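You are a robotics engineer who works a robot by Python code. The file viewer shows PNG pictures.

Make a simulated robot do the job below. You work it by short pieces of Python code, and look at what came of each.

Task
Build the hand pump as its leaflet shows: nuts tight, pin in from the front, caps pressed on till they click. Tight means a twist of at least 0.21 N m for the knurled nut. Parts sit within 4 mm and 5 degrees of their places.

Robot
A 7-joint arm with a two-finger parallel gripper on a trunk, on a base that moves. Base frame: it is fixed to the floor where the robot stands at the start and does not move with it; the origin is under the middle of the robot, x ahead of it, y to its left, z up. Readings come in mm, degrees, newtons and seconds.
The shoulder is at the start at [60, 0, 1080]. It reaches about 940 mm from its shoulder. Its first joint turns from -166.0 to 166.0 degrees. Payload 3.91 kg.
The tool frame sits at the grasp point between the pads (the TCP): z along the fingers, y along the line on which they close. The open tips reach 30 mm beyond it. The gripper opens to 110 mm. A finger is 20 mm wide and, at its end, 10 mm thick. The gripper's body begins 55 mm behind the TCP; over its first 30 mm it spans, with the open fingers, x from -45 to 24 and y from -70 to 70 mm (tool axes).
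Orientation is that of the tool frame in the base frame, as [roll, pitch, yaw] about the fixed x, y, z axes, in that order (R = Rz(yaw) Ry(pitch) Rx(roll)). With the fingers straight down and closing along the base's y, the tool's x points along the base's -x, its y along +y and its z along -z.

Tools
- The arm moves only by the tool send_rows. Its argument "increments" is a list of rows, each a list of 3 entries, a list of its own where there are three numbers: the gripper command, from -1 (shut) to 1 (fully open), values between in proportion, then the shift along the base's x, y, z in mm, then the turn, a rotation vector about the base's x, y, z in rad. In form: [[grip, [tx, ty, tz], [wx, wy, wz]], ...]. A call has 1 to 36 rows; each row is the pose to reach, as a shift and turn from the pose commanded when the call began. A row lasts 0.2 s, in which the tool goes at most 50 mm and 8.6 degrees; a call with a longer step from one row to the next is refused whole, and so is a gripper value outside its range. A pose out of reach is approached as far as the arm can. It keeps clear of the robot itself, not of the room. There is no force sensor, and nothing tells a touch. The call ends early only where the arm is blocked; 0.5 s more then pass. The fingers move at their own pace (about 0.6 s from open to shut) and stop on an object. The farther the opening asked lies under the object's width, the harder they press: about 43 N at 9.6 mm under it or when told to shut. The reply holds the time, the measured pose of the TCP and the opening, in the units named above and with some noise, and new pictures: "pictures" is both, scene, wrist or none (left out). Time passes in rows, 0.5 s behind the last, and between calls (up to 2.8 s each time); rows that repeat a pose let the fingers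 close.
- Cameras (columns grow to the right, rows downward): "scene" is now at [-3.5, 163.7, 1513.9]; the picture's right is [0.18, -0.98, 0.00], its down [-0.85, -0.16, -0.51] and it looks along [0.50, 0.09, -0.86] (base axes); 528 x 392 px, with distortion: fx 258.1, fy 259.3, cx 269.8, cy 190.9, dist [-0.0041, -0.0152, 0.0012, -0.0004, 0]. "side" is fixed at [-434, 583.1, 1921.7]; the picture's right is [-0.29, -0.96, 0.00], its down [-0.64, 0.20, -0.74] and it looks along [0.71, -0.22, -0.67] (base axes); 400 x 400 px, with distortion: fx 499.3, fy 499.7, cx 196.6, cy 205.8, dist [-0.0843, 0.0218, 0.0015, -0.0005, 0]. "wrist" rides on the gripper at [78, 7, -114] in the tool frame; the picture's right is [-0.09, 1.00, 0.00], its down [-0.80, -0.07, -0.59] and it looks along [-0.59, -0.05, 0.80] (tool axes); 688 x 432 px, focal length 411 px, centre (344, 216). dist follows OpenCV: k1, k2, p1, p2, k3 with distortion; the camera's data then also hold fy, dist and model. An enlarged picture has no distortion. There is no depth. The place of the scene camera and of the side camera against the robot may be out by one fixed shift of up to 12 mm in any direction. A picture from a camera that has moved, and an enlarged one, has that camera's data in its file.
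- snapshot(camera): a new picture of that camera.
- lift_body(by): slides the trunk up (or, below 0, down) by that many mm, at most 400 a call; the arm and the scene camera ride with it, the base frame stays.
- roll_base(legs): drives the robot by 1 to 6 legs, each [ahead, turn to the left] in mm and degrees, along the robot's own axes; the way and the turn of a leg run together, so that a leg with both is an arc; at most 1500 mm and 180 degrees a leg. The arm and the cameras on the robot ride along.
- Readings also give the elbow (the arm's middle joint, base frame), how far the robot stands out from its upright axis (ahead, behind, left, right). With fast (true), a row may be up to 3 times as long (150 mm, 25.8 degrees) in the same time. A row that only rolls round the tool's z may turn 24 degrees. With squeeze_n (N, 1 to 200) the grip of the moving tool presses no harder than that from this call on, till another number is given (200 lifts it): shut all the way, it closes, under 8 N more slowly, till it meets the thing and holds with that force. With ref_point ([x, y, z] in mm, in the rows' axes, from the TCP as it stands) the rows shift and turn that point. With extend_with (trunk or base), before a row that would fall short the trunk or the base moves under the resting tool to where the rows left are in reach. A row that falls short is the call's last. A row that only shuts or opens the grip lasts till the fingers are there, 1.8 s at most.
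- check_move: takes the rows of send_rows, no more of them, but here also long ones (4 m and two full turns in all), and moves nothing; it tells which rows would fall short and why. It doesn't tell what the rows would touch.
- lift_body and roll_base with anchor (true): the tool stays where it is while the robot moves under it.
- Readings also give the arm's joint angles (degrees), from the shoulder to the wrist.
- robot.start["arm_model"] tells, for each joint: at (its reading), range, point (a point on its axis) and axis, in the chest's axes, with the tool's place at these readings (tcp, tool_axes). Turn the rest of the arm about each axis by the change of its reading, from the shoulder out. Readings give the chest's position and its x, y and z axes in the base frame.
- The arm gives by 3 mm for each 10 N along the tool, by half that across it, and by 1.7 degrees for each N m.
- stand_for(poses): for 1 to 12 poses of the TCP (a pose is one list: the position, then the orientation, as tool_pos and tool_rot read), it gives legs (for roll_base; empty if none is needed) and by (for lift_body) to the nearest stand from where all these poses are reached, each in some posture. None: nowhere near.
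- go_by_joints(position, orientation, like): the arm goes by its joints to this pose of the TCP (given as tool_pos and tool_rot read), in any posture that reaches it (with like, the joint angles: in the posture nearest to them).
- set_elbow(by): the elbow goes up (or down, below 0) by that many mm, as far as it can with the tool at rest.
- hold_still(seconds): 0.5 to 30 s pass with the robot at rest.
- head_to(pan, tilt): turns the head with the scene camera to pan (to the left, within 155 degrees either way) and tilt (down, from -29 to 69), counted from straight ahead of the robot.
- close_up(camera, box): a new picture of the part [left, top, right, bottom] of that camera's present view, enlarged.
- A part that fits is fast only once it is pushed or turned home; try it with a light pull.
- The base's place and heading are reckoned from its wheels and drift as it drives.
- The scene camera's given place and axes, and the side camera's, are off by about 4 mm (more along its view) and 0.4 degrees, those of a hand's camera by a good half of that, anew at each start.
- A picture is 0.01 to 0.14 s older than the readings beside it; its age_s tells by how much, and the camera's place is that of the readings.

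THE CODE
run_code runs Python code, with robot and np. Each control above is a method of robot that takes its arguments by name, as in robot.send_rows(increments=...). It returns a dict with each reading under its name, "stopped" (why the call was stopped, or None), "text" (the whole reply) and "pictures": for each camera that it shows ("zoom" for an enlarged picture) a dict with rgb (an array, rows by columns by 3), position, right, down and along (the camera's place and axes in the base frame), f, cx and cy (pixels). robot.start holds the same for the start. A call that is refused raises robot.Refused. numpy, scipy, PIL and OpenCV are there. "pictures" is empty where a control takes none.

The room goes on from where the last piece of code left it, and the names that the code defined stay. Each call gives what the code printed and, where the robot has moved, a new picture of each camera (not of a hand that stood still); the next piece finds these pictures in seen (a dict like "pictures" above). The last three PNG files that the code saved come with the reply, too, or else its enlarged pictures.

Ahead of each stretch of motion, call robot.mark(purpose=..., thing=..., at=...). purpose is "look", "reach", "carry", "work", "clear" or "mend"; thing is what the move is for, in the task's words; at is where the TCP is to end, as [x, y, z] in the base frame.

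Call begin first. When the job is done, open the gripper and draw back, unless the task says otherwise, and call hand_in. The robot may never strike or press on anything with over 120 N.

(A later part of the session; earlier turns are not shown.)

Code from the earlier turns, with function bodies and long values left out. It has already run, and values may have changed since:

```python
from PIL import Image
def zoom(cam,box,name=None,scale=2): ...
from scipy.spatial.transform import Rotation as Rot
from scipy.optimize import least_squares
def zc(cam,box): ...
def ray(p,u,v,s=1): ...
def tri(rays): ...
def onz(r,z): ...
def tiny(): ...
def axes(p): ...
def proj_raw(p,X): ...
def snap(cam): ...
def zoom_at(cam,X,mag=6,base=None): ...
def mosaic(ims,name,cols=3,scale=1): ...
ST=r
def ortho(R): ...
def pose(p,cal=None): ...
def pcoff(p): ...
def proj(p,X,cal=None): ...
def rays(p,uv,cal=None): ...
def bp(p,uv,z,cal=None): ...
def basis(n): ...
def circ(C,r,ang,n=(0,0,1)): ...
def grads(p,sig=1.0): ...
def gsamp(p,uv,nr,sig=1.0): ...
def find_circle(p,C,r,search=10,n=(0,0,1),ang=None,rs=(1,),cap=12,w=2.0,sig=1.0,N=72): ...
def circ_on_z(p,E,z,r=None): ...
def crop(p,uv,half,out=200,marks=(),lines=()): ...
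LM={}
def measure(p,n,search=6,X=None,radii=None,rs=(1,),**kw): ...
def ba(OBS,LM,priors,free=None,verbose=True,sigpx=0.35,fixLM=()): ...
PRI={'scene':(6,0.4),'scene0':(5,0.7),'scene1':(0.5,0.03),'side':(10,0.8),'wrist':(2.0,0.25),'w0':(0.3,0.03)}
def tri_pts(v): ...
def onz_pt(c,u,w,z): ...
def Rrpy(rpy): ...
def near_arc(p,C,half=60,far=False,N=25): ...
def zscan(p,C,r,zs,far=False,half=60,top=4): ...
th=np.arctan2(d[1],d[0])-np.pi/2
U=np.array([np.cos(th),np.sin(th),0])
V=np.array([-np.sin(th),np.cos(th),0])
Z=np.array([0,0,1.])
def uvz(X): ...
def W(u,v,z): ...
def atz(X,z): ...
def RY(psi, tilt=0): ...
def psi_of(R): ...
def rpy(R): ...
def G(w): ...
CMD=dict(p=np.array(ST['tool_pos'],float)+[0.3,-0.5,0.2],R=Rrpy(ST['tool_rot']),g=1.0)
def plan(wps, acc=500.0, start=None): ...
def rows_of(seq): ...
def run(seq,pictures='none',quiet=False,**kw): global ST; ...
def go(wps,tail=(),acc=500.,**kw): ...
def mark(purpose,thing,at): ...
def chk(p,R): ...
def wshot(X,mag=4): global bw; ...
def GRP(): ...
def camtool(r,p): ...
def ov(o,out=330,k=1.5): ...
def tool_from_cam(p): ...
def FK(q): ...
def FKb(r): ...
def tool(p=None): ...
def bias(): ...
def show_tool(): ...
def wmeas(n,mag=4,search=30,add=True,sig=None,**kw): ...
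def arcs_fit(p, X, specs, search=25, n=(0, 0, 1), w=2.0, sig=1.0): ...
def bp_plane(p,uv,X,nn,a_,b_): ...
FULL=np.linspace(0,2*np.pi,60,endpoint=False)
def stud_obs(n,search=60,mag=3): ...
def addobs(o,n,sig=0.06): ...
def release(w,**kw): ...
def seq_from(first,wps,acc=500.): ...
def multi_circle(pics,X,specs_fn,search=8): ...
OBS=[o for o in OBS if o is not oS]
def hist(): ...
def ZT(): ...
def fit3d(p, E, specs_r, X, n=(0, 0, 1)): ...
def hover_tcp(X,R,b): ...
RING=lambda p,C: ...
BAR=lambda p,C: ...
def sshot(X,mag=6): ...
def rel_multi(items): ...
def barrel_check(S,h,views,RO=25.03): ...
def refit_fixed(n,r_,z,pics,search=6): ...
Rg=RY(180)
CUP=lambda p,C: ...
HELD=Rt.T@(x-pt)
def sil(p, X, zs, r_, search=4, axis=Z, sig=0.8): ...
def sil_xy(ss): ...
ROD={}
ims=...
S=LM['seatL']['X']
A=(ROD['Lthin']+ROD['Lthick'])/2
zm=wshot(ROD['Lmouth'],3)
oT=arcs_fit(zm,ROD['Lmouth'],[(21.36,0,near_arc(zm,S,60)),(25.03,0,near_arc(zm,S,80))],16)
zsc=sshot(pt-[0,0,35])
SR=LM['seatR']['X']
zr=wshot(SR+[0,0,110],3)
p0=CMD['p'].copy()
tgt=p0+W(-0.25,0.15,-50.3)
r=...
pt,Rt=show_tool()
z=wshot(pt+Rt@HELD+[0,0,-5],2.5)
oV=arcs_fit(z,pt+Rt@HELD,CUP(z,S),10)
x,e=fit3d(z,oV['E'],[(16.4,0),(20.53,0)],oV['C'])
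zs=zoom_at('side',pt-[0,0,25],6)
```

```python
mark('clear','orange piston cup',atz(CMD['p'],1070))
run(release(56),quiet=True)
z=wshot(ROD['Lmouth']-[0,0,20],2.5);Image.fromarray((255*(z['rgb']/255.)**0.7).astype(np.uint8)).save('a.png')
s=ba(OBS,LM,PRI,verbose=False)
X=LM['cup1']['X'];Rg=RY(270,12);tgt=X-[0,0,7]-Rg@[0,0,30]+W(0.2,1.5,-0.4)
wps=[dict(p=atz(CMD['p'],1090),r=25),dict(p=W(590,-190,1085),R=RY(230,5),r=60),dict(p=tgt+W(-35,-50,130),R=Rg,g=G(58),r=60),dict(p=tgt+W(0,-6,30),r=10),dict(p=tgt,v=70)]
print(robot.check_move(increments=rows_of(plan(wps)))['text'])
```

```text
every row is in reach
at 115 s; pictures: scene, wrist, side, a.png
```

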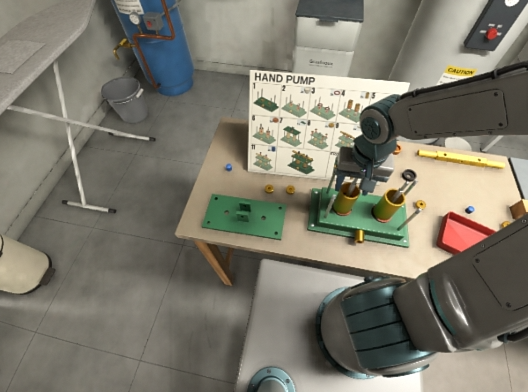

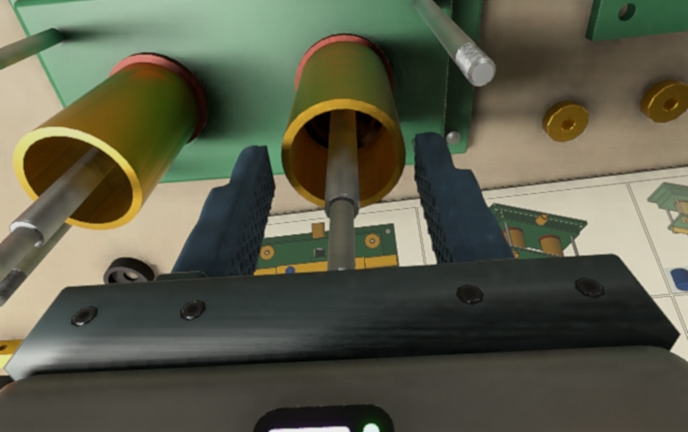

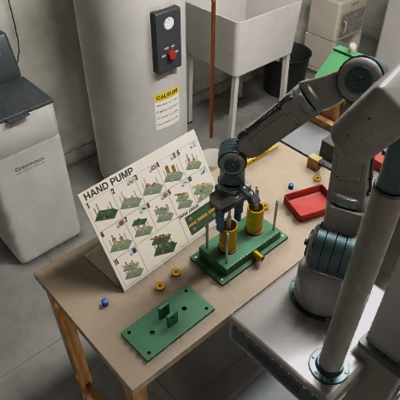

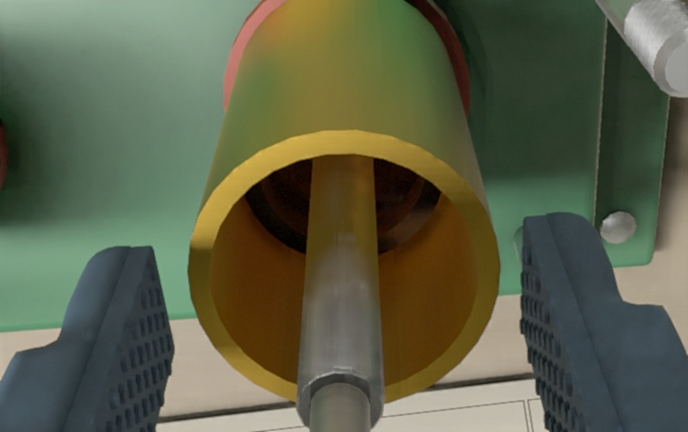

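```python
oT=arcs_fit(z,ROD['Lmouth'],[(21.36,0,FULL),(25.03,0,near_arc(z,S,80))],12)
S=LM['seatL']['X']
for r_ in (20.53,16.4): print([(round(a-S[2],1),b) for a,b in zscan(z,oT['C'],r_,np.arange(895,935,0.1),True,55,4)])
mark('reach','orange piston cup',tgt)
r=go(wps,tail=[-1],squeeze_n=15)
pt,Rt=show_tool();print(uvz(r['elbow']))
z=wshot(X,3)
oV=arcs_fit(z,X,CUP(z,X),24)
x,e=fit3d(z,oV['E'],[(16.4,0),(20.53,0)],oV['C']);HELD=Rt.T@(x-pt);print(uvz(oV['C']-X),uvz(x-X),HELD,e)
mosaic([ov(oV,400)],'a.png',3)
```

```text
[(np.float64(20.7), 3.3), (np.float64(21.4), 3.3), (np.float64(32.3), 11.8), (np.float64(36.9), 3.4)]
[(np.float64(27.7), 3.1), (np.float64(34.8), 3.1), (np.float64(41.8), 4.6), (np.float64(42.1), 4.8)]
rows 21 t 121.0 uvz [ 808.78 -186.7   854.4 ] err [-0.39  0.01 -0.54] [-0.1   0.1   0.09] w 39.6 j [-129.3, -74.5, -116.3, 76.6, -55.0, 66.1, -76.7] chest 1080.5
tool [ 809.02 -186.39  855.91] cmd-tool [ 0.15 -0.31 -0.98] rot err [-0.09  0.12  0.1 ]
[ 481.44 -300.77 1166.7 ]
[0.26 1.48 0.  ] [0.22 0.97 0.58] [-0.67 -0.23 22.97] 0.04670637006317335
at 121 s; pictures: scene, wrist, side, a.png
```

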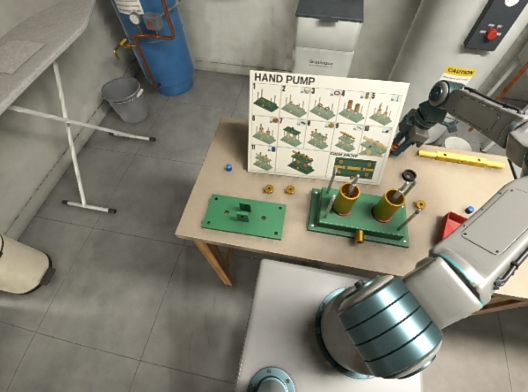

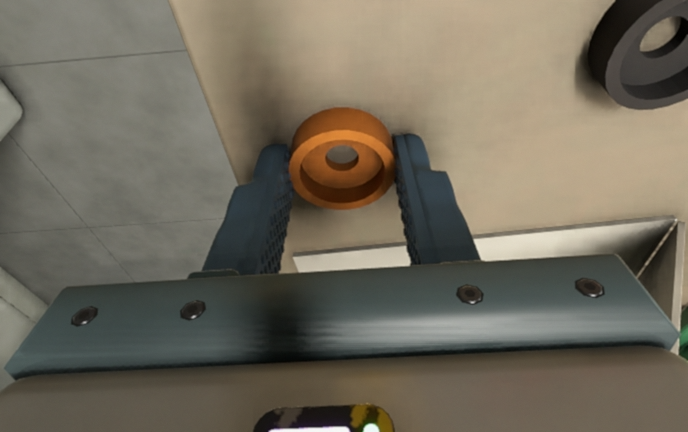

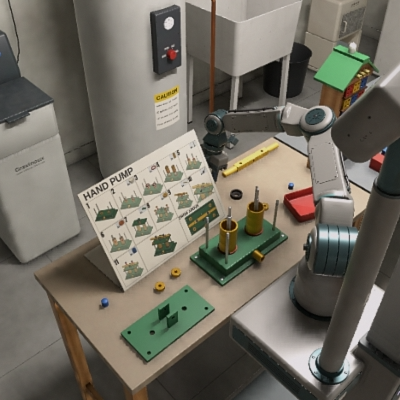

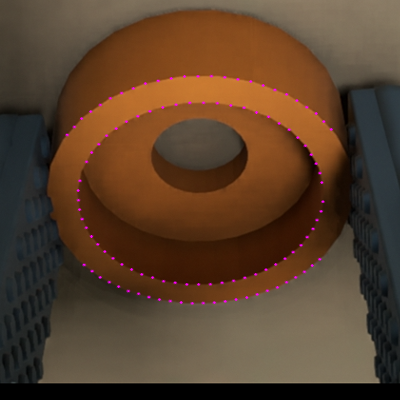

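```python
def rod_axis(n,extra=(),use_side=True):
    S=LM['seat'+n]['X'];views=[sshot(S+[0,0,110])]+([zoom_at('side',S+[0,0,110],6)] if use_side else [])+list(extra);out=[]
    for nm,zs_,r_ in (('thin',np.linspace(124,140,12),3.95),('thick',np.linspace(92,110,12),6.03)):
        ss=[sil(p,S,zs_,r_,3) for p in views];x,e=sil_xy(ss);ROD[n+nm]=x;out.append(x)
        print(n,nm,uvz(x-S),'r',np.round([s['r'] for s in ss],2),'sc',np.round([s['sc'] for s in ss],2),'e',np.round(e,2))
    return (out[0]+out[1])/2
rod_axis('L')
A=rod_axis('R',[zr],False);S=LM['seatR']['X']
x,e,os_=multi_circle([sshot(S+[0,0,80]),zoom_at('side',S+[0,0,80],6)],S+[0,0,79],lambda p:[(21.36,0,FULL)],5);print('mouth',uvz(x-S),np.round(e,2));ROD['Rmouth']=x
tgt=hover_tcp(atz(A,S[2]+139),Rg,W(0.6,1.3,-0.5))
mark('carry','orange piston cup',tgt-[0,0,50])
p0=CMD['p'].copy()
wps=[dict(p=p0+W(0,-6,40),r=20),dict(p=p0+W(-60,-55,190),r=80),dict(p=atz(tgt,1100),r=25),dict(p=tgt+[0,0,24],r=5),dict(p=tgt,v=40)]
t=robot.check_move(increments=rows_of(plan(wps)))['text'];print(t)
r=go(wps)
pt,Rt=show_tool();print(uvz(r['elbow']))
z=wshot(pt+Rt@HELD+[0,0,-10],2.5)
oV=arcs_fit(z,pt+Rt@HELD,CUP(z,S),10);x,e=fit3d(z,oV['E'],[(16.4,0),(20.53,0)],oV['C']);print('in hand',Rt.T@(x-pt))
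zm=wshot(ROD['Rmouth'],3);oT=arcs_fit(zm,ROD['Rmouth'],[(21.36,0,near_arc(zm,S,90)),(25.03,0,near_arc(zm,S,90))],16);print('mouth seen',uvz(oT['C']-ROD['Rmouth']),'cup-mouth',uvz(oV['C']-oT['C']))
oa=stud_obs('studFR',40,5);addobs(oa,'studFR');ob=stud_obs('studBR',40,5);addobs(ob,'studBR')
s=ba(OBS,LM,PRI,verbose=False);pt,Rt=show_tool()
oV=arcs_fit(z,pt+Rt@HELD,CUP(z,S),10);S=LM['seatR']['X'];oT=arcs_fit(zm,S+[0,0,79.2],[(21.36,0,near_arc(zm,S,90)),(25.03,0,near_arc(zm,S,90))],16)
print('cup-seat',uvz(oV['C']-S),'mouth-seat',uvz(oT['C']-S))
mosaic([z,ov(oT,400)],'a.png',2)
```

```text
L thin [ -0.86  -0.25 132.  ] r [3.96 3.93] sc [0.57 0.55] e [0. 0.]
L thick [ -0.8  -0.3 101. ] r [6.11 6.06] sc [0.6 0.5] e [0. 0.]
R thin [  0.83  -0.93 132.  ] r [3.91 3.96] sc [0.56 0.35] e [0. 0.]
R thick [  0.64  -0.84 101.  ] r [6.05 5.97] sc [0.6  0.55] e [0. 0.]
mouth [ 0.69 -0.1  79.25] [0.05 0.05]
every row is in reach
rows 16 t 124.5 uvz [ 527.96 -120.59 1036.9 ] err [-0.52 -1.13 -0.05] [ 0.3  -0.1   0.14] w 39.7 j [-82.4, -43.3, -82.3, 131.8, -36.0, 60.1, -67.6] chest 1079.7
tool [ 528.43 -121.98 1038.22] cmd-tool [ 0.05  2.52 -1.27] rot err [0.25 0.04 0.15]
[ 226.11 -295.84 1360.5 ]
in hand [-0.48 -0.13 23.89]
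mouth seen [ 0.31 -0.5   0.  ] cup-mouth [-0.   -2.38 60.55]
studFR d [ 0.06 -0.38] rms 0.01 score 0.48 frac 0.73
studBR d [ 0.57 -0.29] rms 0.03 score 0.43 frac 0.79
tool [ 528.22 -121.38 1037.22] cmd-tool [ 0.26  1.92 -0.26] rot err [0.25 0.04 0.15]
cup-seat [  0.77  -2.31 139.05] mouth-seat [ 0.74 -0.26 79.2 ]
at 125 s; pictures: scene, wrist, side, a.png
```

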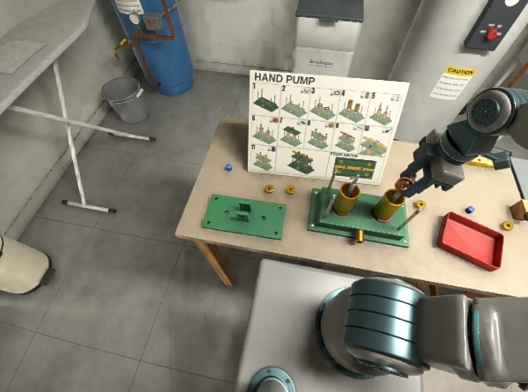

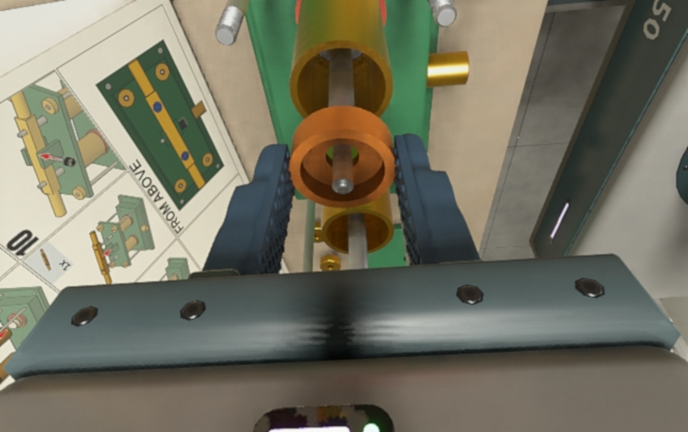

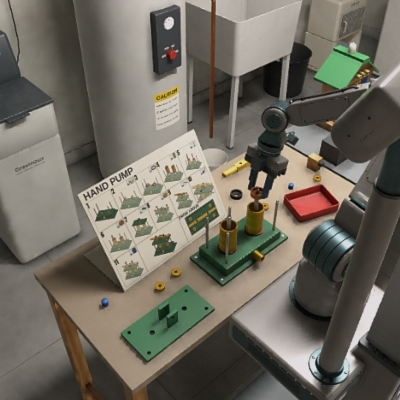

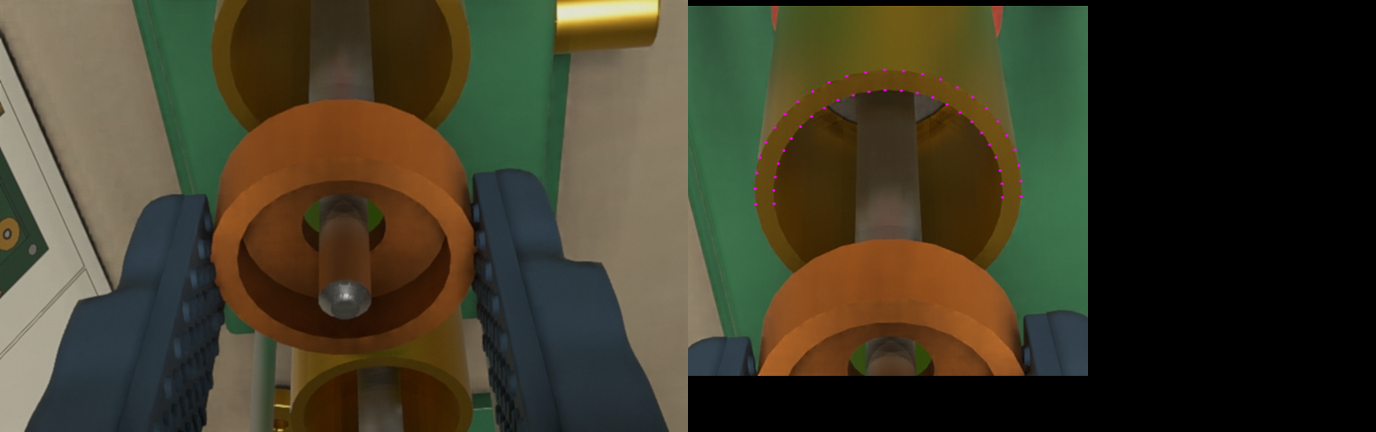

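```python
def fit5(obs,X,n0=(0,0,1),free_tilt=True):
    # obs: list of (pic,E,[(r,dz)..]); fits centre and normal
    a_,b_=basis(n0)
    def f(x):
        nn=np.array(n0,float)+(x[3]*a_+x[4]*b_)*0.02*free_tilt;nn/=np.linalg.norm(nn);res=[]
        for p,E,sp in obs:
            o_,d_=rays(p,E);out=[]
            for r_,dz in sp:
                Q=o_+d_*((((x[:3]-o_)@nn)+dz)/(d_@nn))[:,None]-x[:3];Q=Q-np.outer(Q@nn,nn);out.append(np.linalg.norm(Q,axis=1)-r_)
            out=np.array(out);res.append(out[np.abs(out).argmin(0),np.arange(out.shape[1])])
        return np.concatenate(res+[x[3:]*1e-3])
    s=least_squares(f,np.r_[X,0,0],loss='cauchy',f_scale=0.1);x=s.x
    nn=np.array(n0,float)+(x[3]*a_+x[4]*b_)*0.02*free_tilt
    return x[:3],nn/np.linalg.norm(nn),np.median(np.abs(s.fun))
C=oV['C'];z=wshot(C-[0,0,5],3.5)
o1=arcs_fit(z,C,CUP(z,S)+[(20.53,-13.8,near_arc(z,S,60))],6,w=4)
x,nn,e=fit5([(z,o1['E'],[(16.4,0),(20.53,0),(20.53,-13.8)])],C);print('wrist',uvz(x-S),np.degrees(uvz(nn)[:2]),e)
zs=zoom_at('side',C,6);zsc=sshot(C)
o2=arcs_fit(zs,C,[(16.36,0,FULL),(20.53,0,near_arc(zs,S,50))],5);o3=arcs_fit(zsc,C,[(16.36,0,FULL),(20.53,0,near_arc(zsc,S,50))],5)
obs=[(z,o1['E'],[(16.4,0),(20.53,0),(20.53,-13.8)]),(zs,o2['E'],[(16.36,0),(20.53,0)]),(zsc,o3['E'],[(16.36,0),(20.53,0)])]
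x,nn,e=fit5(obs,C);print('all',uvz(x-S),np.degrees(uvz(nn)[:2]),e,'in hand',Rt.T@(x-pt))
print(uvz(o2['C']-S),uvz(o3['C']-S))
mosaic([ov(o1,400),ov(o2,400),ov(o3,400)],'a.png',3)
```

```text
wrist [  0.94  -1.59 138.45] [0.56 0.27] 0.04298280291649448
all [  0.94  -1.37 138.17] [0.69 0.  ] 0.058911781109319605 in hand [-0.46 -0.14 23.83]
[  0.13  -0.52 139.05] [  0.21  -1.16 139.05]
at 125 s; pictures: a.png
```

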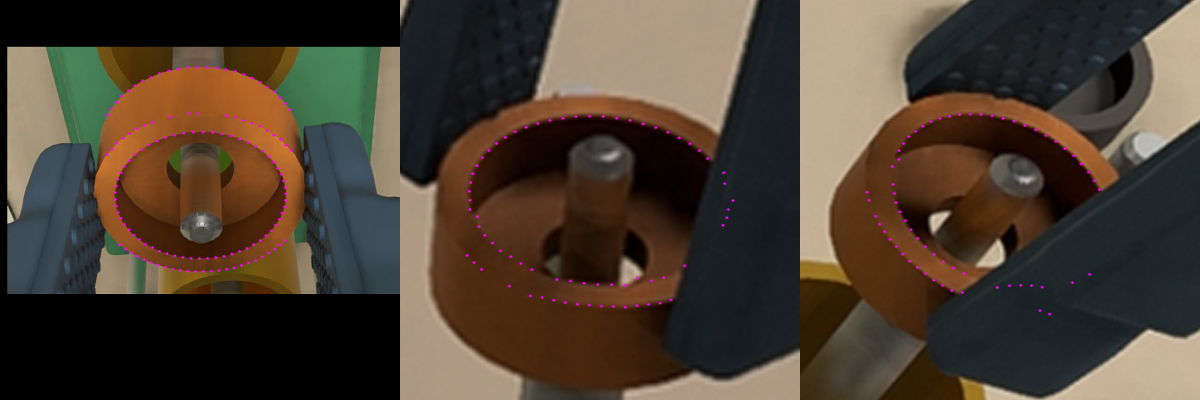

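```python
HELD=Rt.T@(x-pt)
p0=CMD['p'].copy();tgt=p0+W(-0.1,0.6,-49.4)
mark('carry','orange piston cup',tgt)
r=go([dict(p=atz(tgt,p0[2]-6),v=20,r=1),dict(p=atz(tgt,p0[2]-17),v=25,r=1),dict(p=tgt+[0,0,9],v=60,r=1),dict(p=tgt,v=20)])
pt,Rt=show_tool()
z=wshot(pt+Rt@HELD+[0,0,-5],2.5)
oV=arcs_fit(z,pt+Rt@HELD,CUP(z,S),10);x,e=fit3d(z,oV['E'],[(16.4,0),(20.53,0)],oV['C']);print('in hand',Rt.T@(x-pt),'above mouth',uvz(x-S-[0,0,79.2]))
zs=zoom_at('side',pt-[0,0,25],6)
mosaic([z,zs],'a.png',2)
```

```text
rows 9 t 126.6 uvz [ 527.19 -118.39  987.1 ] err [-1.19  0.48 -0.45] [ 0.3  -0.1   0.14] w 39.7 j [-87.7, -44.2, -91.6, 135.1, -41.8, 52.6, -65.4] chest 1079.8
tool [ 528.31 -121.27  988.06] cmd-tool [ 0.08  2.4  -0.51] rot err [0.15 0.01 0.02]
in hand [-0.55 -0.16 23.93] above mouth [ 1.06 -1.19  9.73]
at 127 s; pictures: scene, wrist, side, a.png
```

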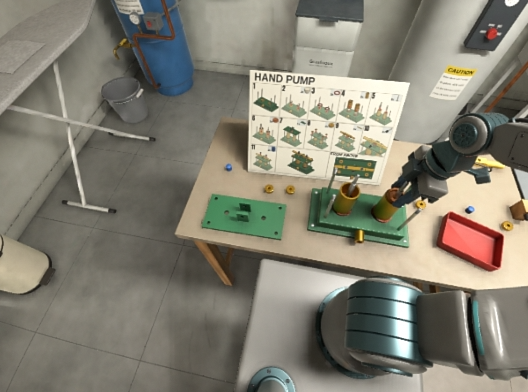

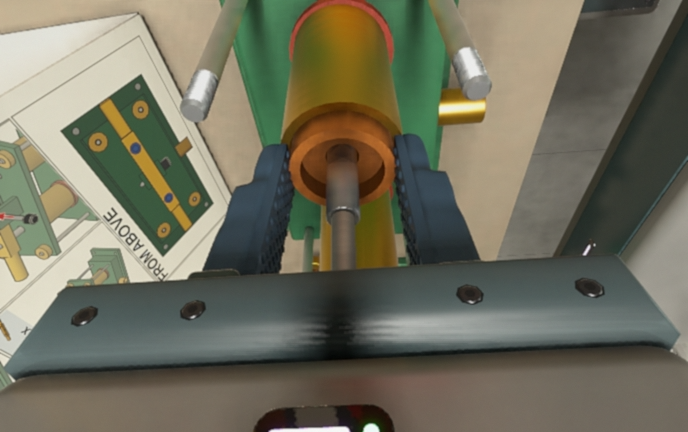

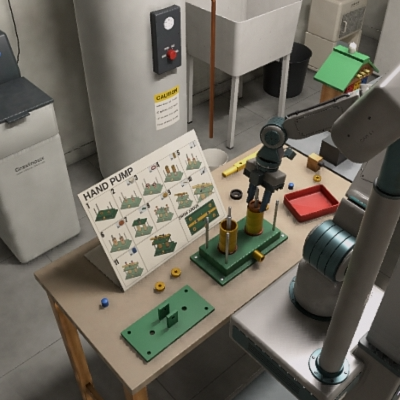

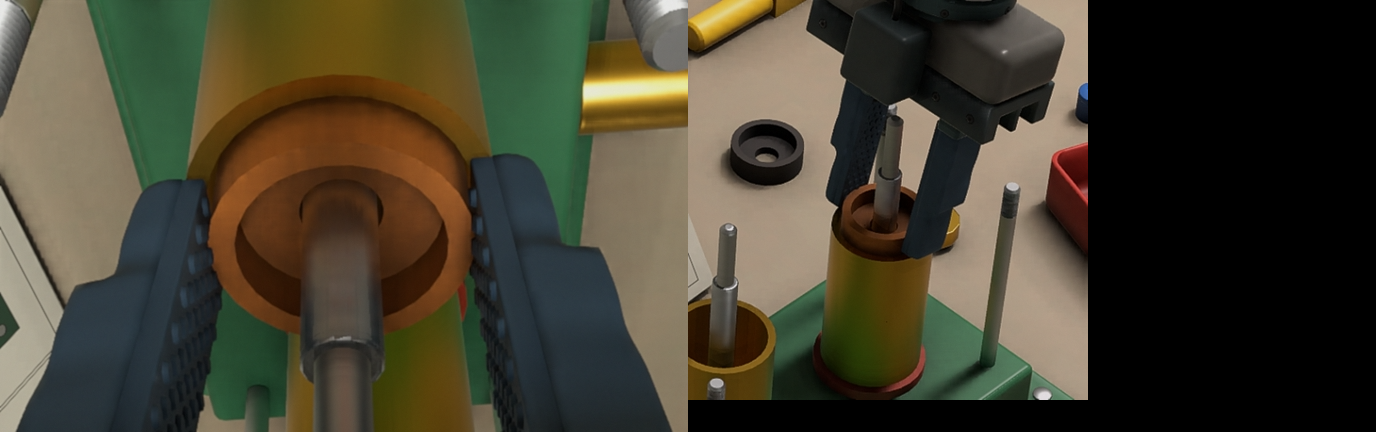

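```python
mark('clear','orange piston cup',atz(CMD['p'],1070))
run(release(56),quiet=True)
PC=np.mean([LM[n]['X'] for n in ('plBL','plFL','plBR','plFR','plL','plR')],0)
d=LM['plBL']['X']+LM['plFL']['X']-LM['plBR']['X']-LM['plFR']['X'];PA=np.degrees(np.arctan2(d[1],d[0])-np.pi/2-th);print('plate centre',uvz(PC),'angle',PA,'spacing',np.linalg.norm(d)/2)
zs=zoom_at('side',PC+[0,0,25],6);zsc=sshot(PC+[0,0,25])
a=crop(zs,proj(zs,PC+[0,0,22])[0],75,600);b_=crop(zsc,proj(zsc,PC+[0,0,22])[0],75,600)
mosaic([(255*(i/255.)**0.7).astype(np.uint8) for i in (a,b_)],'b.png',2)
z=wshot(ROD['Rmouth']-[0,0,20],2.5);Image.fromarray((255*(z['rgb']/255.)**0.7).astype(np.uint8)).save('a.png')
```

```text
plate centre [467.82 264.59 828.57] angle 1.2929531440724285 spacing 196.04522876614854
at 127 s; pictures: scene, wrist, side, b.png, a.png
```

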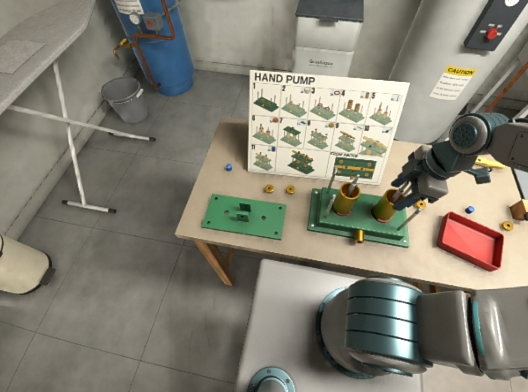

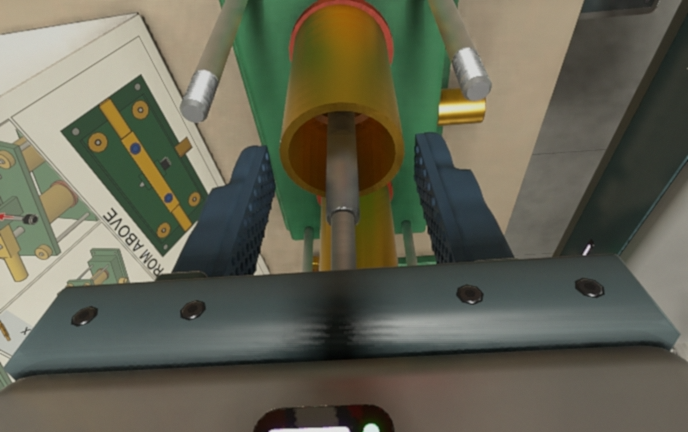

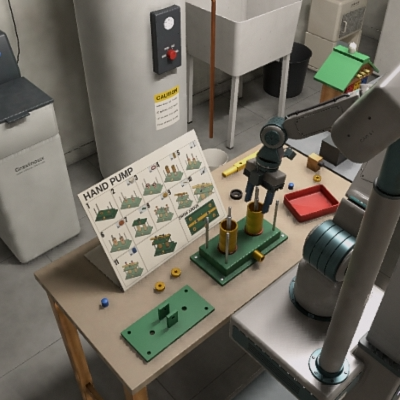

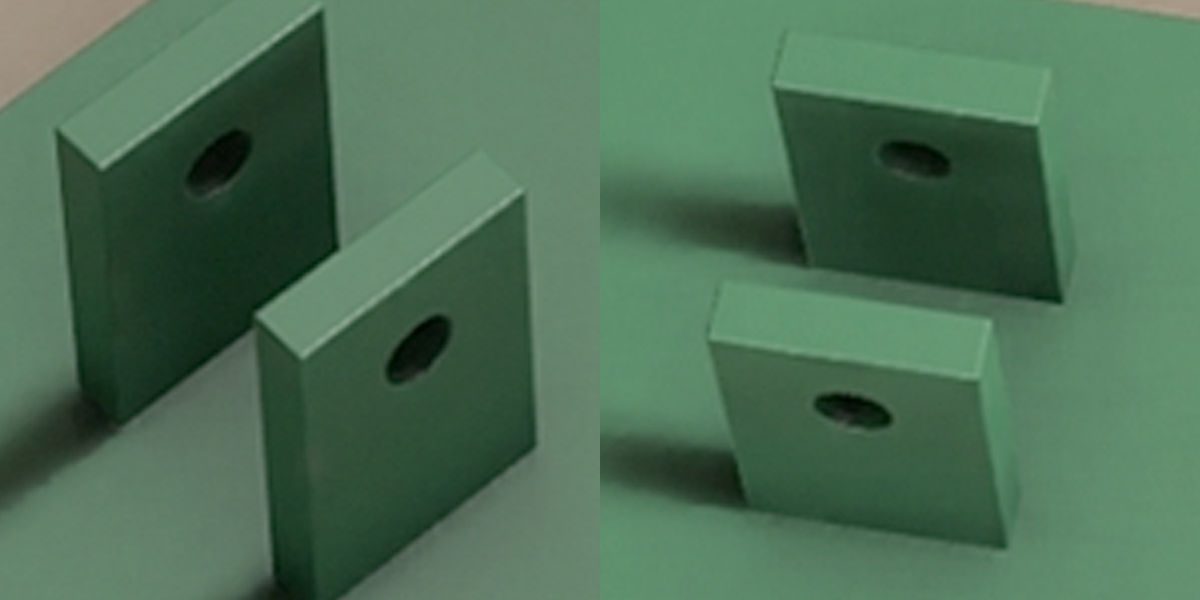

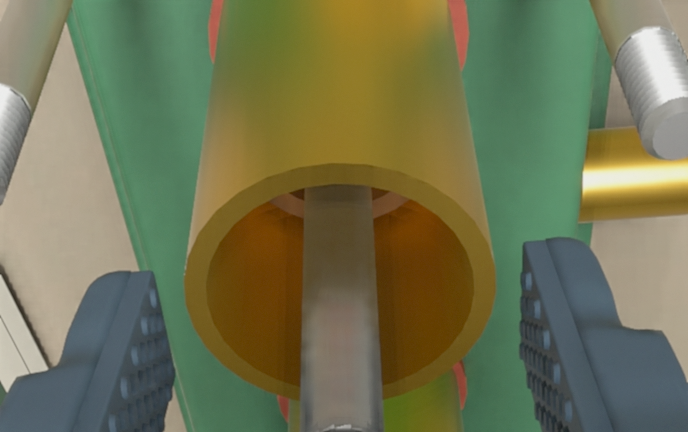

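```python
oT=arcs_fit(z,S+[0,0,79.2],[(21.36,0,FULL),(25.03,0,near_arc(z,S,80))],16)
for r_ in (20.53,16.4): print([(round(float(a-S[2]),1),b) for a,b in zscan(z,oT['C'],r_,np.arange(895,935,0.1),True,35,3)])
def uncrop(uv0,half,out,pt_): return np.array(uv0)-half+np.array(pt_,float)*2*half/out
ca=proj(zs,PC+[0,0,22])[0];cb=proj(zsc,PC+[0,0,22])[0]
a_=np.radians(PA);PU=U*np.cos(a_)+V*np.sin(a_);PV=np.cross(Z,PU)
for nm,pa,pb in [('front TL',(303,360),(110,341)),('front TR',(524,190),(379,380)),('front back TL',(257,318),(121,282)),('front back TR',(480,150),(392,319)),('front hole',(419,349),(252,411)),('front BR',(535,445),(405,548)),('back TL',(101,169),(174,87)),('back TLb',(57,130),(186,33)),('back hole',(218,163),(313,160)),('back BL',(120,426),(210,267))]:
    rs=[]
    for p,c,q in ((zs,ca,pa),(zsc,cb,pb)):
        o,d=rays(p,uncrop(c,75,600,q));rs.append((o,d[0]))
    x,e=tri(rs);d=x-PC;print(nm,np.round([d@PU,d@PV,d[2]],2),np.round(e,2))
print('plate thickness',PC[2]-ZT())
tiny()
```

```text
[(23.9, 3.3), (24.1, 3.2), (24.8, 3.5)]
[(24.5, 3.4), (29.7, 3.4), (30.0, 3.6)]
front TL [-20.22  15.44  47.03] [0.12 0.12]
front TR [-20.08 -15.8   47.24] [0.17 0.17]
front back TL [-13.07  15.77  47.56] [0.03 0.03]
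front back TR [-12.69 -15.75  47.32] [0.13 0.13]
front hole [-20.51   0.07  34.33] [0.1 0.1]
front BR [-20.31 -15.43   1.09] [0.09 0.09]
back TL [12.84 15.54 47.33] [0.14 0.14]
back TLb [20.01 15.75 47.34] [0.09 0.09]
back hole [12.67  0.12 34.06] [0.1 0.1]
back BL [12.81 16.02  0.62] [0.14 0.14]
plate thickness 9.59511931042232
at 127 s; pictures: t.png
```

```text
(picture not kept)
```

```python
ang=near_arc(z,oT['C'],50,True,15)
im=crop(z,proj(z,atz(oT['C'],S[2]+45))[0],110,500,[(proj(z,circ(atz(oT['C'],S[2]+32.4),r_,ang)),(0,255,255)) for r_ in (20.53,16.4)])
Image.fromarray((255*(im/255.)**0.6).astype(np.uint8)).save('a.png')
Rg=RY(270+PA);tgt=PC+[0,0,42]+W(0.6,0.8,-0.3)
wps=[dict(p=atz(CMD['p'],1090),r=25),dict(p=W(500,120,1085),R=Rg,r=70),dict(p=atz(tgt,990),g=G(62),r=50),dict(p=tgt+[0,0,45],r=5),dict(p=tgt,v=90)]
t=robot.check_move(increments=rows_of(plan(wps)))['text'];print(t)
if t.startswith('every'):
    mark('reach','top plate',tgt)
    r=go(wps,tail=[-1],squeeze_n=40)
    pt,Rt=show_tool();print(uvz(r['elbow']))
```

```text
every row is in reach
rows 19 t 132.2 uvz [467.33 263.72 869.2 ] err [-1.09 -1.66 -1.07] [-0.1  -0.    0.07] w 41.0 j [-82.2, 36.9, -37.4, 128.3, 47.6, 29.6, -84.1] chest 1079.9
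tool [467.28 264.03 869.32] cmd-tool [1.14 1.36 0.95] rot err [-0.17  0.18  0.07]
[ 278.77  217.3  1363.3 ]
at 132 s; pictures: scene, wrist, side, a.png
```

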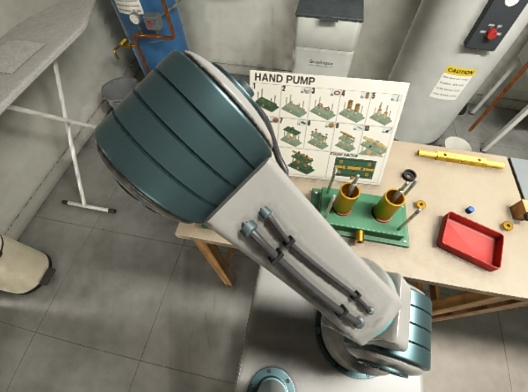

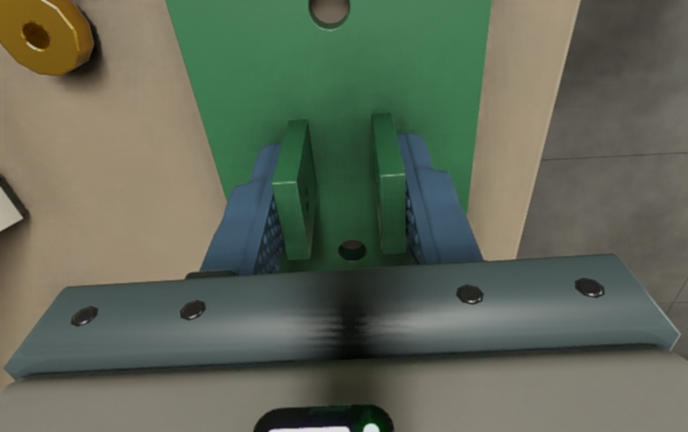

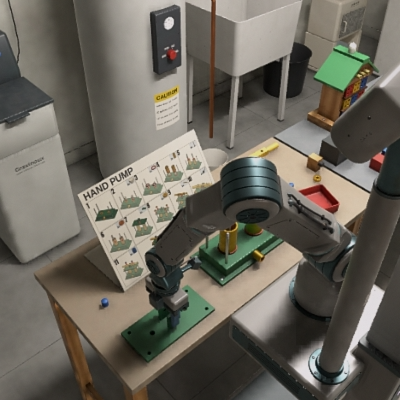

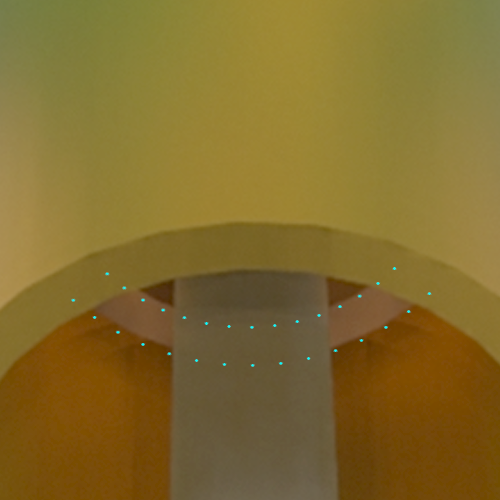

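```python
hh=[]
for n in ('plL','plR'):
    zz=wshot(LM[n]['X'],6);o=arcs_fit(zz,LM[n]['X'],[(7.03,0,FULL)],30);hh.append(o);print(n,uvz(o['C']-LM[n]['X']),Rt.T@(o['C']-pt),o['rms'],o['frac'])
dd=hh[0]['C']-hh[1]['C'];print('spacing',np.linalg.norm(dd),np.linalg.norm(LM['plL']['X']-LM['plR']['X']),'angle',np.degrees(np.arctan2(dd[1],dd[0])-np.pi/2-th))
HELD=Rt.T@((hh[0]['C']+hh[1]['C'])/2-pt);print(HELD)
SC=np.mean([LM[n]['X'] for n in ('studBL','studFL','studBR','studFR')],0);d=LM['studBL']['X']+LM['studFL']['X']-LM['studBR']['X']-LM['studFR']['X']
SA=np.degrees(np.arctan2(d[1],d[0])-np.pi/2-th);ZS=LM['seatL']['X'][2];print('stud centre',uvz(SC),SA,np.linalg.norm(d)/2,ZS,SC[2]-ZS)
mosaic([ov(o) for o in hh],'a.png')
```

```text
plL [-0.68 -0.    0.  ] [-55.72  -0.12  40.65] 0.050581479249126815 0.95
plR [-0.51  0.13  0.  ] [54.24 -0.1  40.96] 0.0394135363537762 0.55
spacing 109.95745324591927 110.08241635124377 angle 1.3505786266004804
[-0.74 -0.11 40.81]
stud centre [527.45 -59.44 982.37] -0.05115418939707487 196.1675231847903 875.8590563509366 106.51489982034286
at 132 s; pictures: a.png
```

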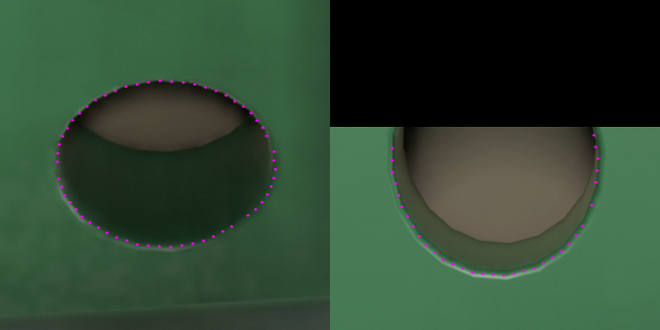

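```python
Rp=RY(270+SA)
tgt=hover_tcp(atz(SC,ZS+123+9.6),Rp,W(0.7,1.4,0.2))
mark('carry','top plate',tgt-[0,0,44])
p0=CMD['p'].copy()
wps=[dict(p=p0+[0,0,40],v=120,r=5),dict(p=atz(p0,1105),r=70),dict(p=atz(tgt,1105),R=Rp,r=22),dict(p=tgt+[0,0,28],r=5),dict(p=tgt,v=35)]
print(robot.check_move(increments=rows_of(plan(wps,400)))['text'])
r=go(wps,acc=400)
pt,Rt=show_tool();print(uvz(r['elbow']))
zs=zoom_at('side',atz(SC,ZS+115),3.5);zsc=sshot(atz(SC,ZS+115),4)
mosaic([zs,zsc],'a.png',2,1.5)
```

```text
every row is in reach
rows 20 t 136.5 uvz [ 528.25  -60.28 1048.6 ] err [ 0.21 -1.5  -0.87] [ 0.2  -0.    0.02] w 40.8 j [-90.8, -33.8, -76.9, 134.5, -38.3, 60.4, -52.1] chest 1079.8
tool [ 528.6   -60.33 1049.55] cmd-tool [-0.56  1.55 -0.09] rot err [ 0.07  0.08 -0.18]
[ 262.06 -239.28 1402.1 ]
at 137 s; pictures: scene, wrist, side, a.png
```

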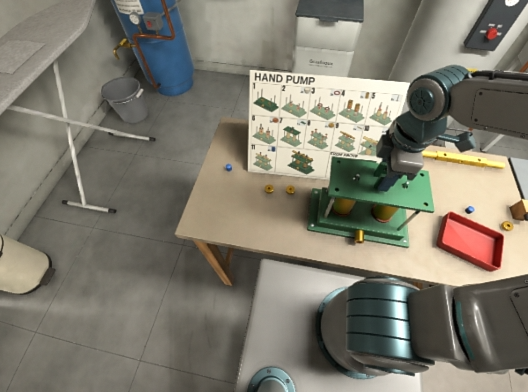

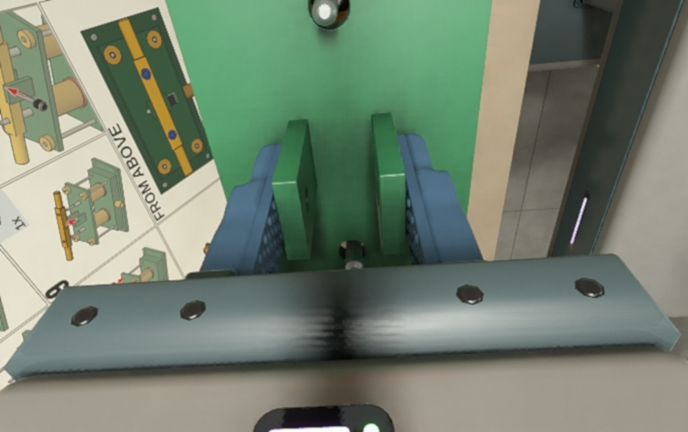

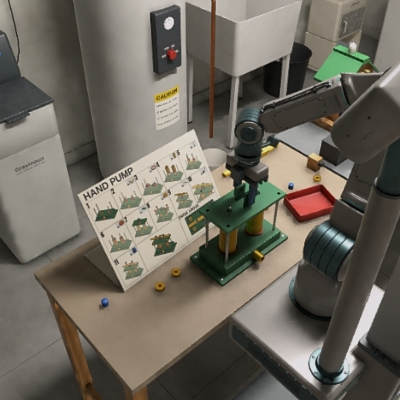

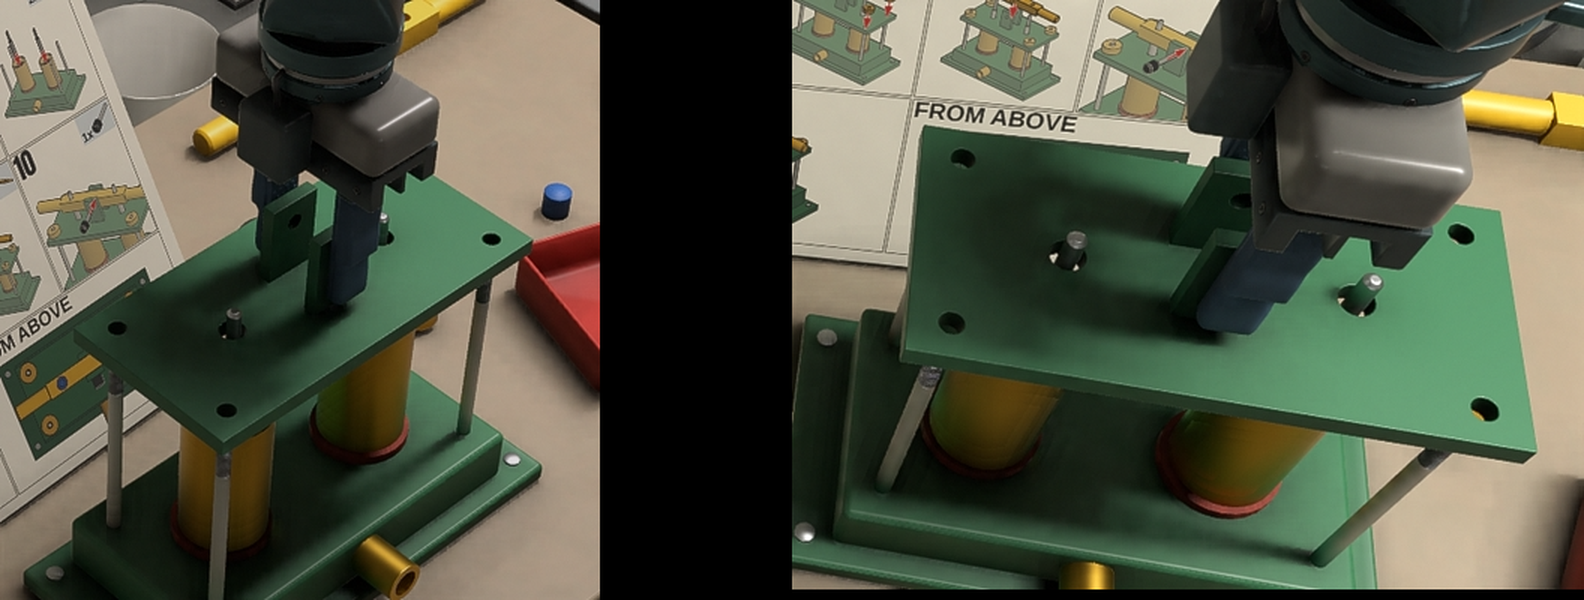

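```python
CORN={'BL':(40.05,98.05),'FL':(-40.05,98.05),'BR':(40.05,-98.05),'FR':(-40.05,-98.05)}
def plate_fit(C0,skip=()):
    ob=[];ims=[]
    for cam in ('side','scene'):
        for n,(a,b_) in CORN.items():
            if (cam,n) in skip: continue
            X=C0+a*U+b_*V;p=zoom_at('side',X,6) if cam=='side' else sshot(X)
            o=arcs_fit(p,X,[(4.88,0,FULL)],8,w=1.5,sig=0.8);print(cam,n,uvz(o['C']-X)[:2],'%.2f %.2f'%(o['score'],o['frac']));ims.append(ov(o,150,2))
            ob.append((p,o['uv'],np.array([a,b_,0])))
    M=np.c_[U,V,Z]
    def f(x):
        R=Rot.from_rotvec(np.radians(x[3:])).as_matrix()
        return np.concatenate([proj(p,C0+M@(x[:3]+R@q))[0]-uv for p,uv,q in ob])
    s=least_squares(f,np.zeros(6),loss='soft_l1',f_scale=0.3);print('shift',s.x[:3],'rot',s.x[3:],'rms px',np.sqrt((s.fun**2).mean()))
    mosaic(ims,'a.png',8);return s.x
C0=atz(SC,ZS+132.6)
x=plate_fit(C0,[('side','BR')])
for n,sg in (('L',1),('R',-1)):
    X=pt+Rt@(HELD+[-55*sg,0,0]);zz=wshot(X,6);o=arcs_fit(zz,X,[(7.03,0,FULL)],10);print(n,Rt.T@(o['C']-pt),o['frac'])
    ss=sil(zz,X,np.linspace(3,8,6),3.95,3);print('  rod lateral',uvz(ss['pt']-o['C'])[:2],ss['r'])
```

```text
side BL [ 0.65 -0.92] 0.82 1.00
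side FL [ 0.79 -0.84] 0.81 1.00
side FR [-0.44 -0.06] 0.89 1.00
scene BL [ 0.74 -0.37] 0.69 0.92
scene FL [ 0.79 -0.13] 0.73 1.00
scene BR [-0.63 -0.02] 0.86 0.97
scene FR [-0.41  0.07] 0.83 0.90
shift [-0.27 -0.03  0.53] rot [ 0.34  0.18 -0.13] rms px 0.09781602341423196
L [-55.83  -0.14  40.81] 0.8166666666666667
  rod lateral [-0.7  -0.05] 4.029377930511814
R [54.2  -0.12 40.81] 0.4666666666666667
  rod lateral [ 1.05 -0.37] 4.1386885077578075
at 137 s; pictures: a.png
```

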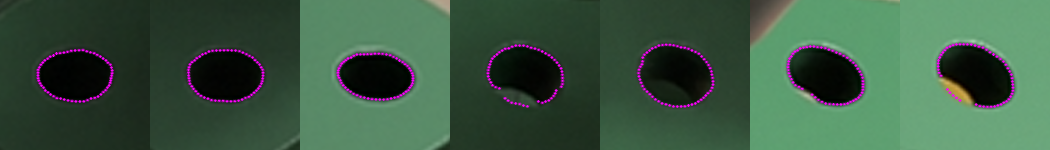

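```python
p0=CMD['p'].copy();Rn=Rot.from_rotvec(np.radians(-0.25*U+0.18*Z)).as_matrix()@CMD['R']
t1=p0+W(0.2,0,-23.5);tgt=p0+W(0.2,0,-44.6)
mark('carry','top plate',tgt)
r=go([dict(p=atz(t1,p0[2]-5),R=Rn,v=20,r=1),dict(p=t1,v=18)])
x=plate_fit(atz(SC,ZS+132.6-23),[('side','BR')])
if abs(x[2])<1.5 and np.abs(x[3:5]).max()<0.7:
    r=go([dict(p=tgt,v=25)])
    pt,Rt=show_tool()
zs=zoom_at('side',atz(SC,ZS+95),3.5);zsc=sshot(atz(SC,ZS+95),4)
mosaic([zs,zsc],'b.png',2,1.5)
```

```text
rows 7 t 138.5 uvz [ 527.17  -61.22 1025.  ] err [-1.07 -2.44 -0.97] [-0.15 -0.2  -0.16] w 40.8 j [-94.2, -33.6, -81.7, 136.7, -41.5, 56.7, -49.9] chest 1079.7
side BL [ 4.09 -4.38] 0.82 1.00
side FL [ 3.58 -4.29] 0.84 1.00
side FR [-4.68  5.89] 0.66 0.82
scene BL [ 4.28 -1.06] 0.74 0.92
scene FL [ 3.15 -0.98] 0.74 0.98
scene BR [-4.87  3.33] 0.68 0.77
scene FR [-4.38  3.63] 0.70 0.85
shift [-0.64  0.22  0.17] rot [ 3.45 -0.21 -0.05] rms px 0.1152634866305849
at 139 s; pictures: scene, wrist, side, a.png, b.png
```

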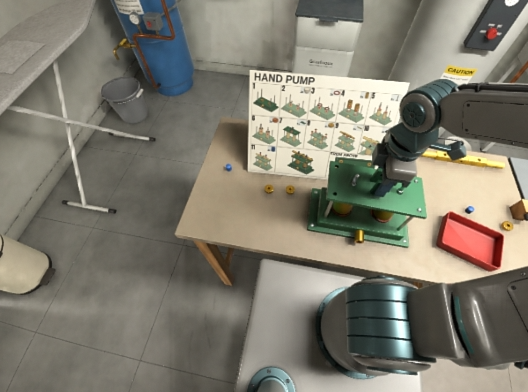

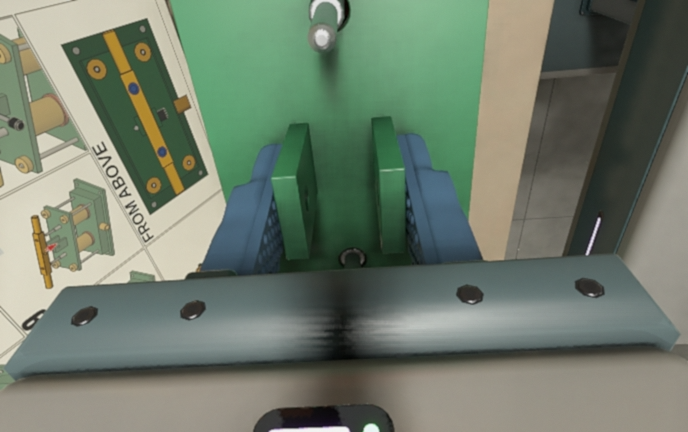

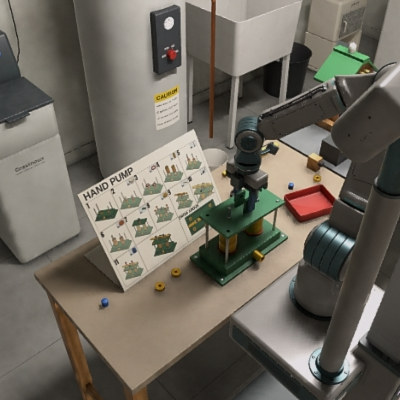

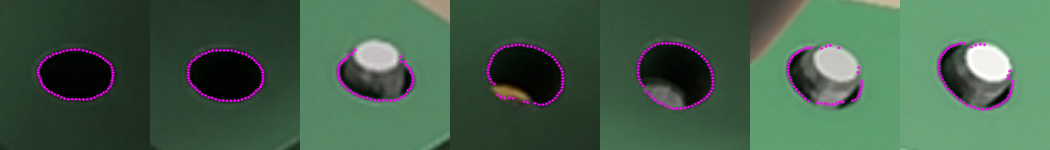

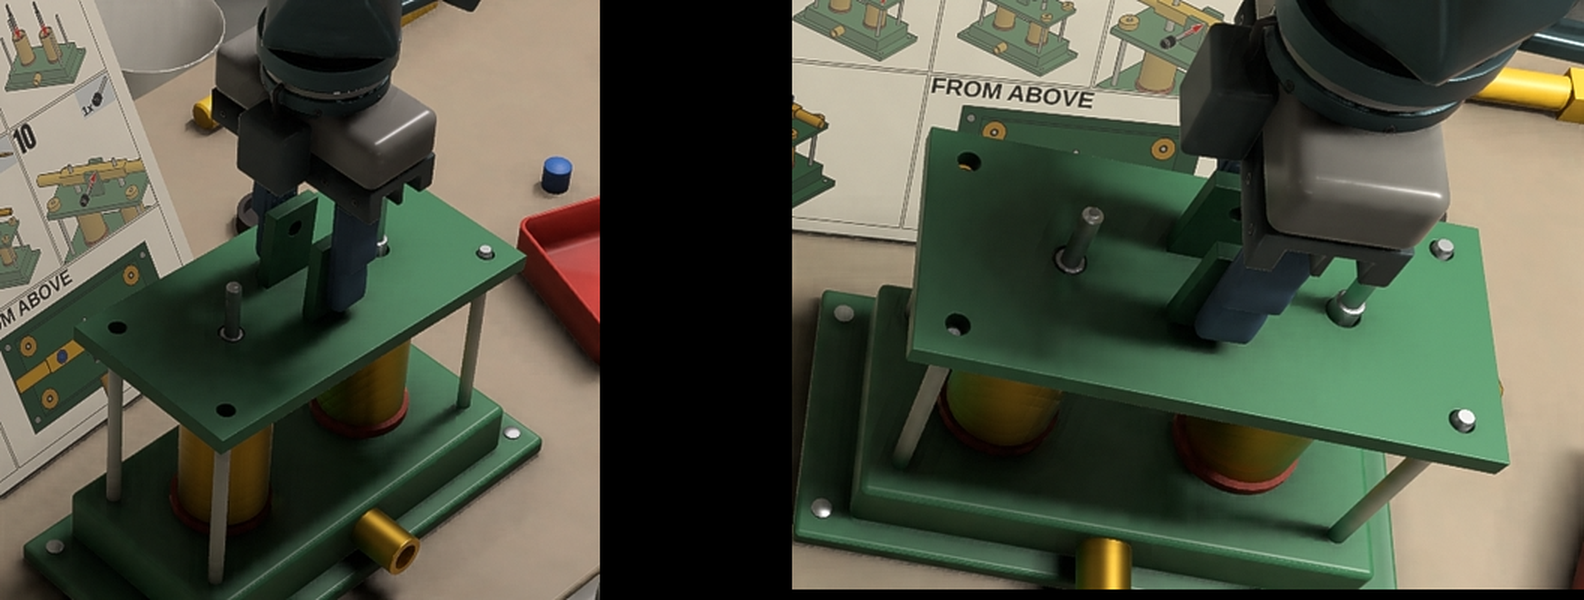

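```python
for n in ('FL','BL','FR'):
    X=LM['stud'+n]['X'];zz=np.linspace(-70,-35,12)
    for p in (zoom_at('side',X-[0,0,50],6),sshot(X-[0,0,50])):
        s_=sil(p,X,zz,4.0,2);print(n,p['cam'],'lateral',round(float((s_['pt']-X)@s_['lat']),2),uvz(s_['lat'])[:2],'r %.2f sc %.2f'%(s_['r'],s_['sc']))
for n in ('BL','FL','BR','FR'): print(n,uvz(LM['stud'+n]['X']-SC),np.round([(LM['pl'+n]['X']-PC)@PU,(LM['pl'+n]['X']-PC)@PV],2))
show_tool()
ims=[]
for n in ('FL','BL','FR','BR'):
    X=LM['stud'+n]['X']+[0,0,5];p=sshot(X);ims.append(crop(p,proj(p,X)[0],30,300))
mosaic([(255*(i/255.)**0.7).astype(np.uint8) for i in ims],'a.png',4)
```

```text
FL side lateral -0.03 [0.73 0.69] r 4.07 sc 0.64
FL scene lateral -0.05 [0.27 0.96] r 4.10 sc 0.63
BL side lateral -0.06 [0.69 0.73] r 4.00 sc 0.56
BL scene lateral 1.77 [0.22 0.98] r 4.21 sc 0.06
FR side lateral -0.03 [0.81 0.59] r 3.84 sc 0.59
FR scene lateral -0.01 [0.66 0.75] r 3.91 sc 0.54
BL [40.18 98.02  0.  ] [40.02 98.01]
FL [-40.    98.15   0.  ] [-40.04  98.04]
BR [ 39.96 -98.14   0.  ] [ 40.11 -98.05]
FR [-40.14 -98.03   0.  ] [-40.13 -97.99]
tool [ 527.57  -60.   1025.43] cmd-tool [0.67 1.22 0.53] rot err [-0.15 -0.08 -0.17]
at 139 s; pictures: a.png
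```

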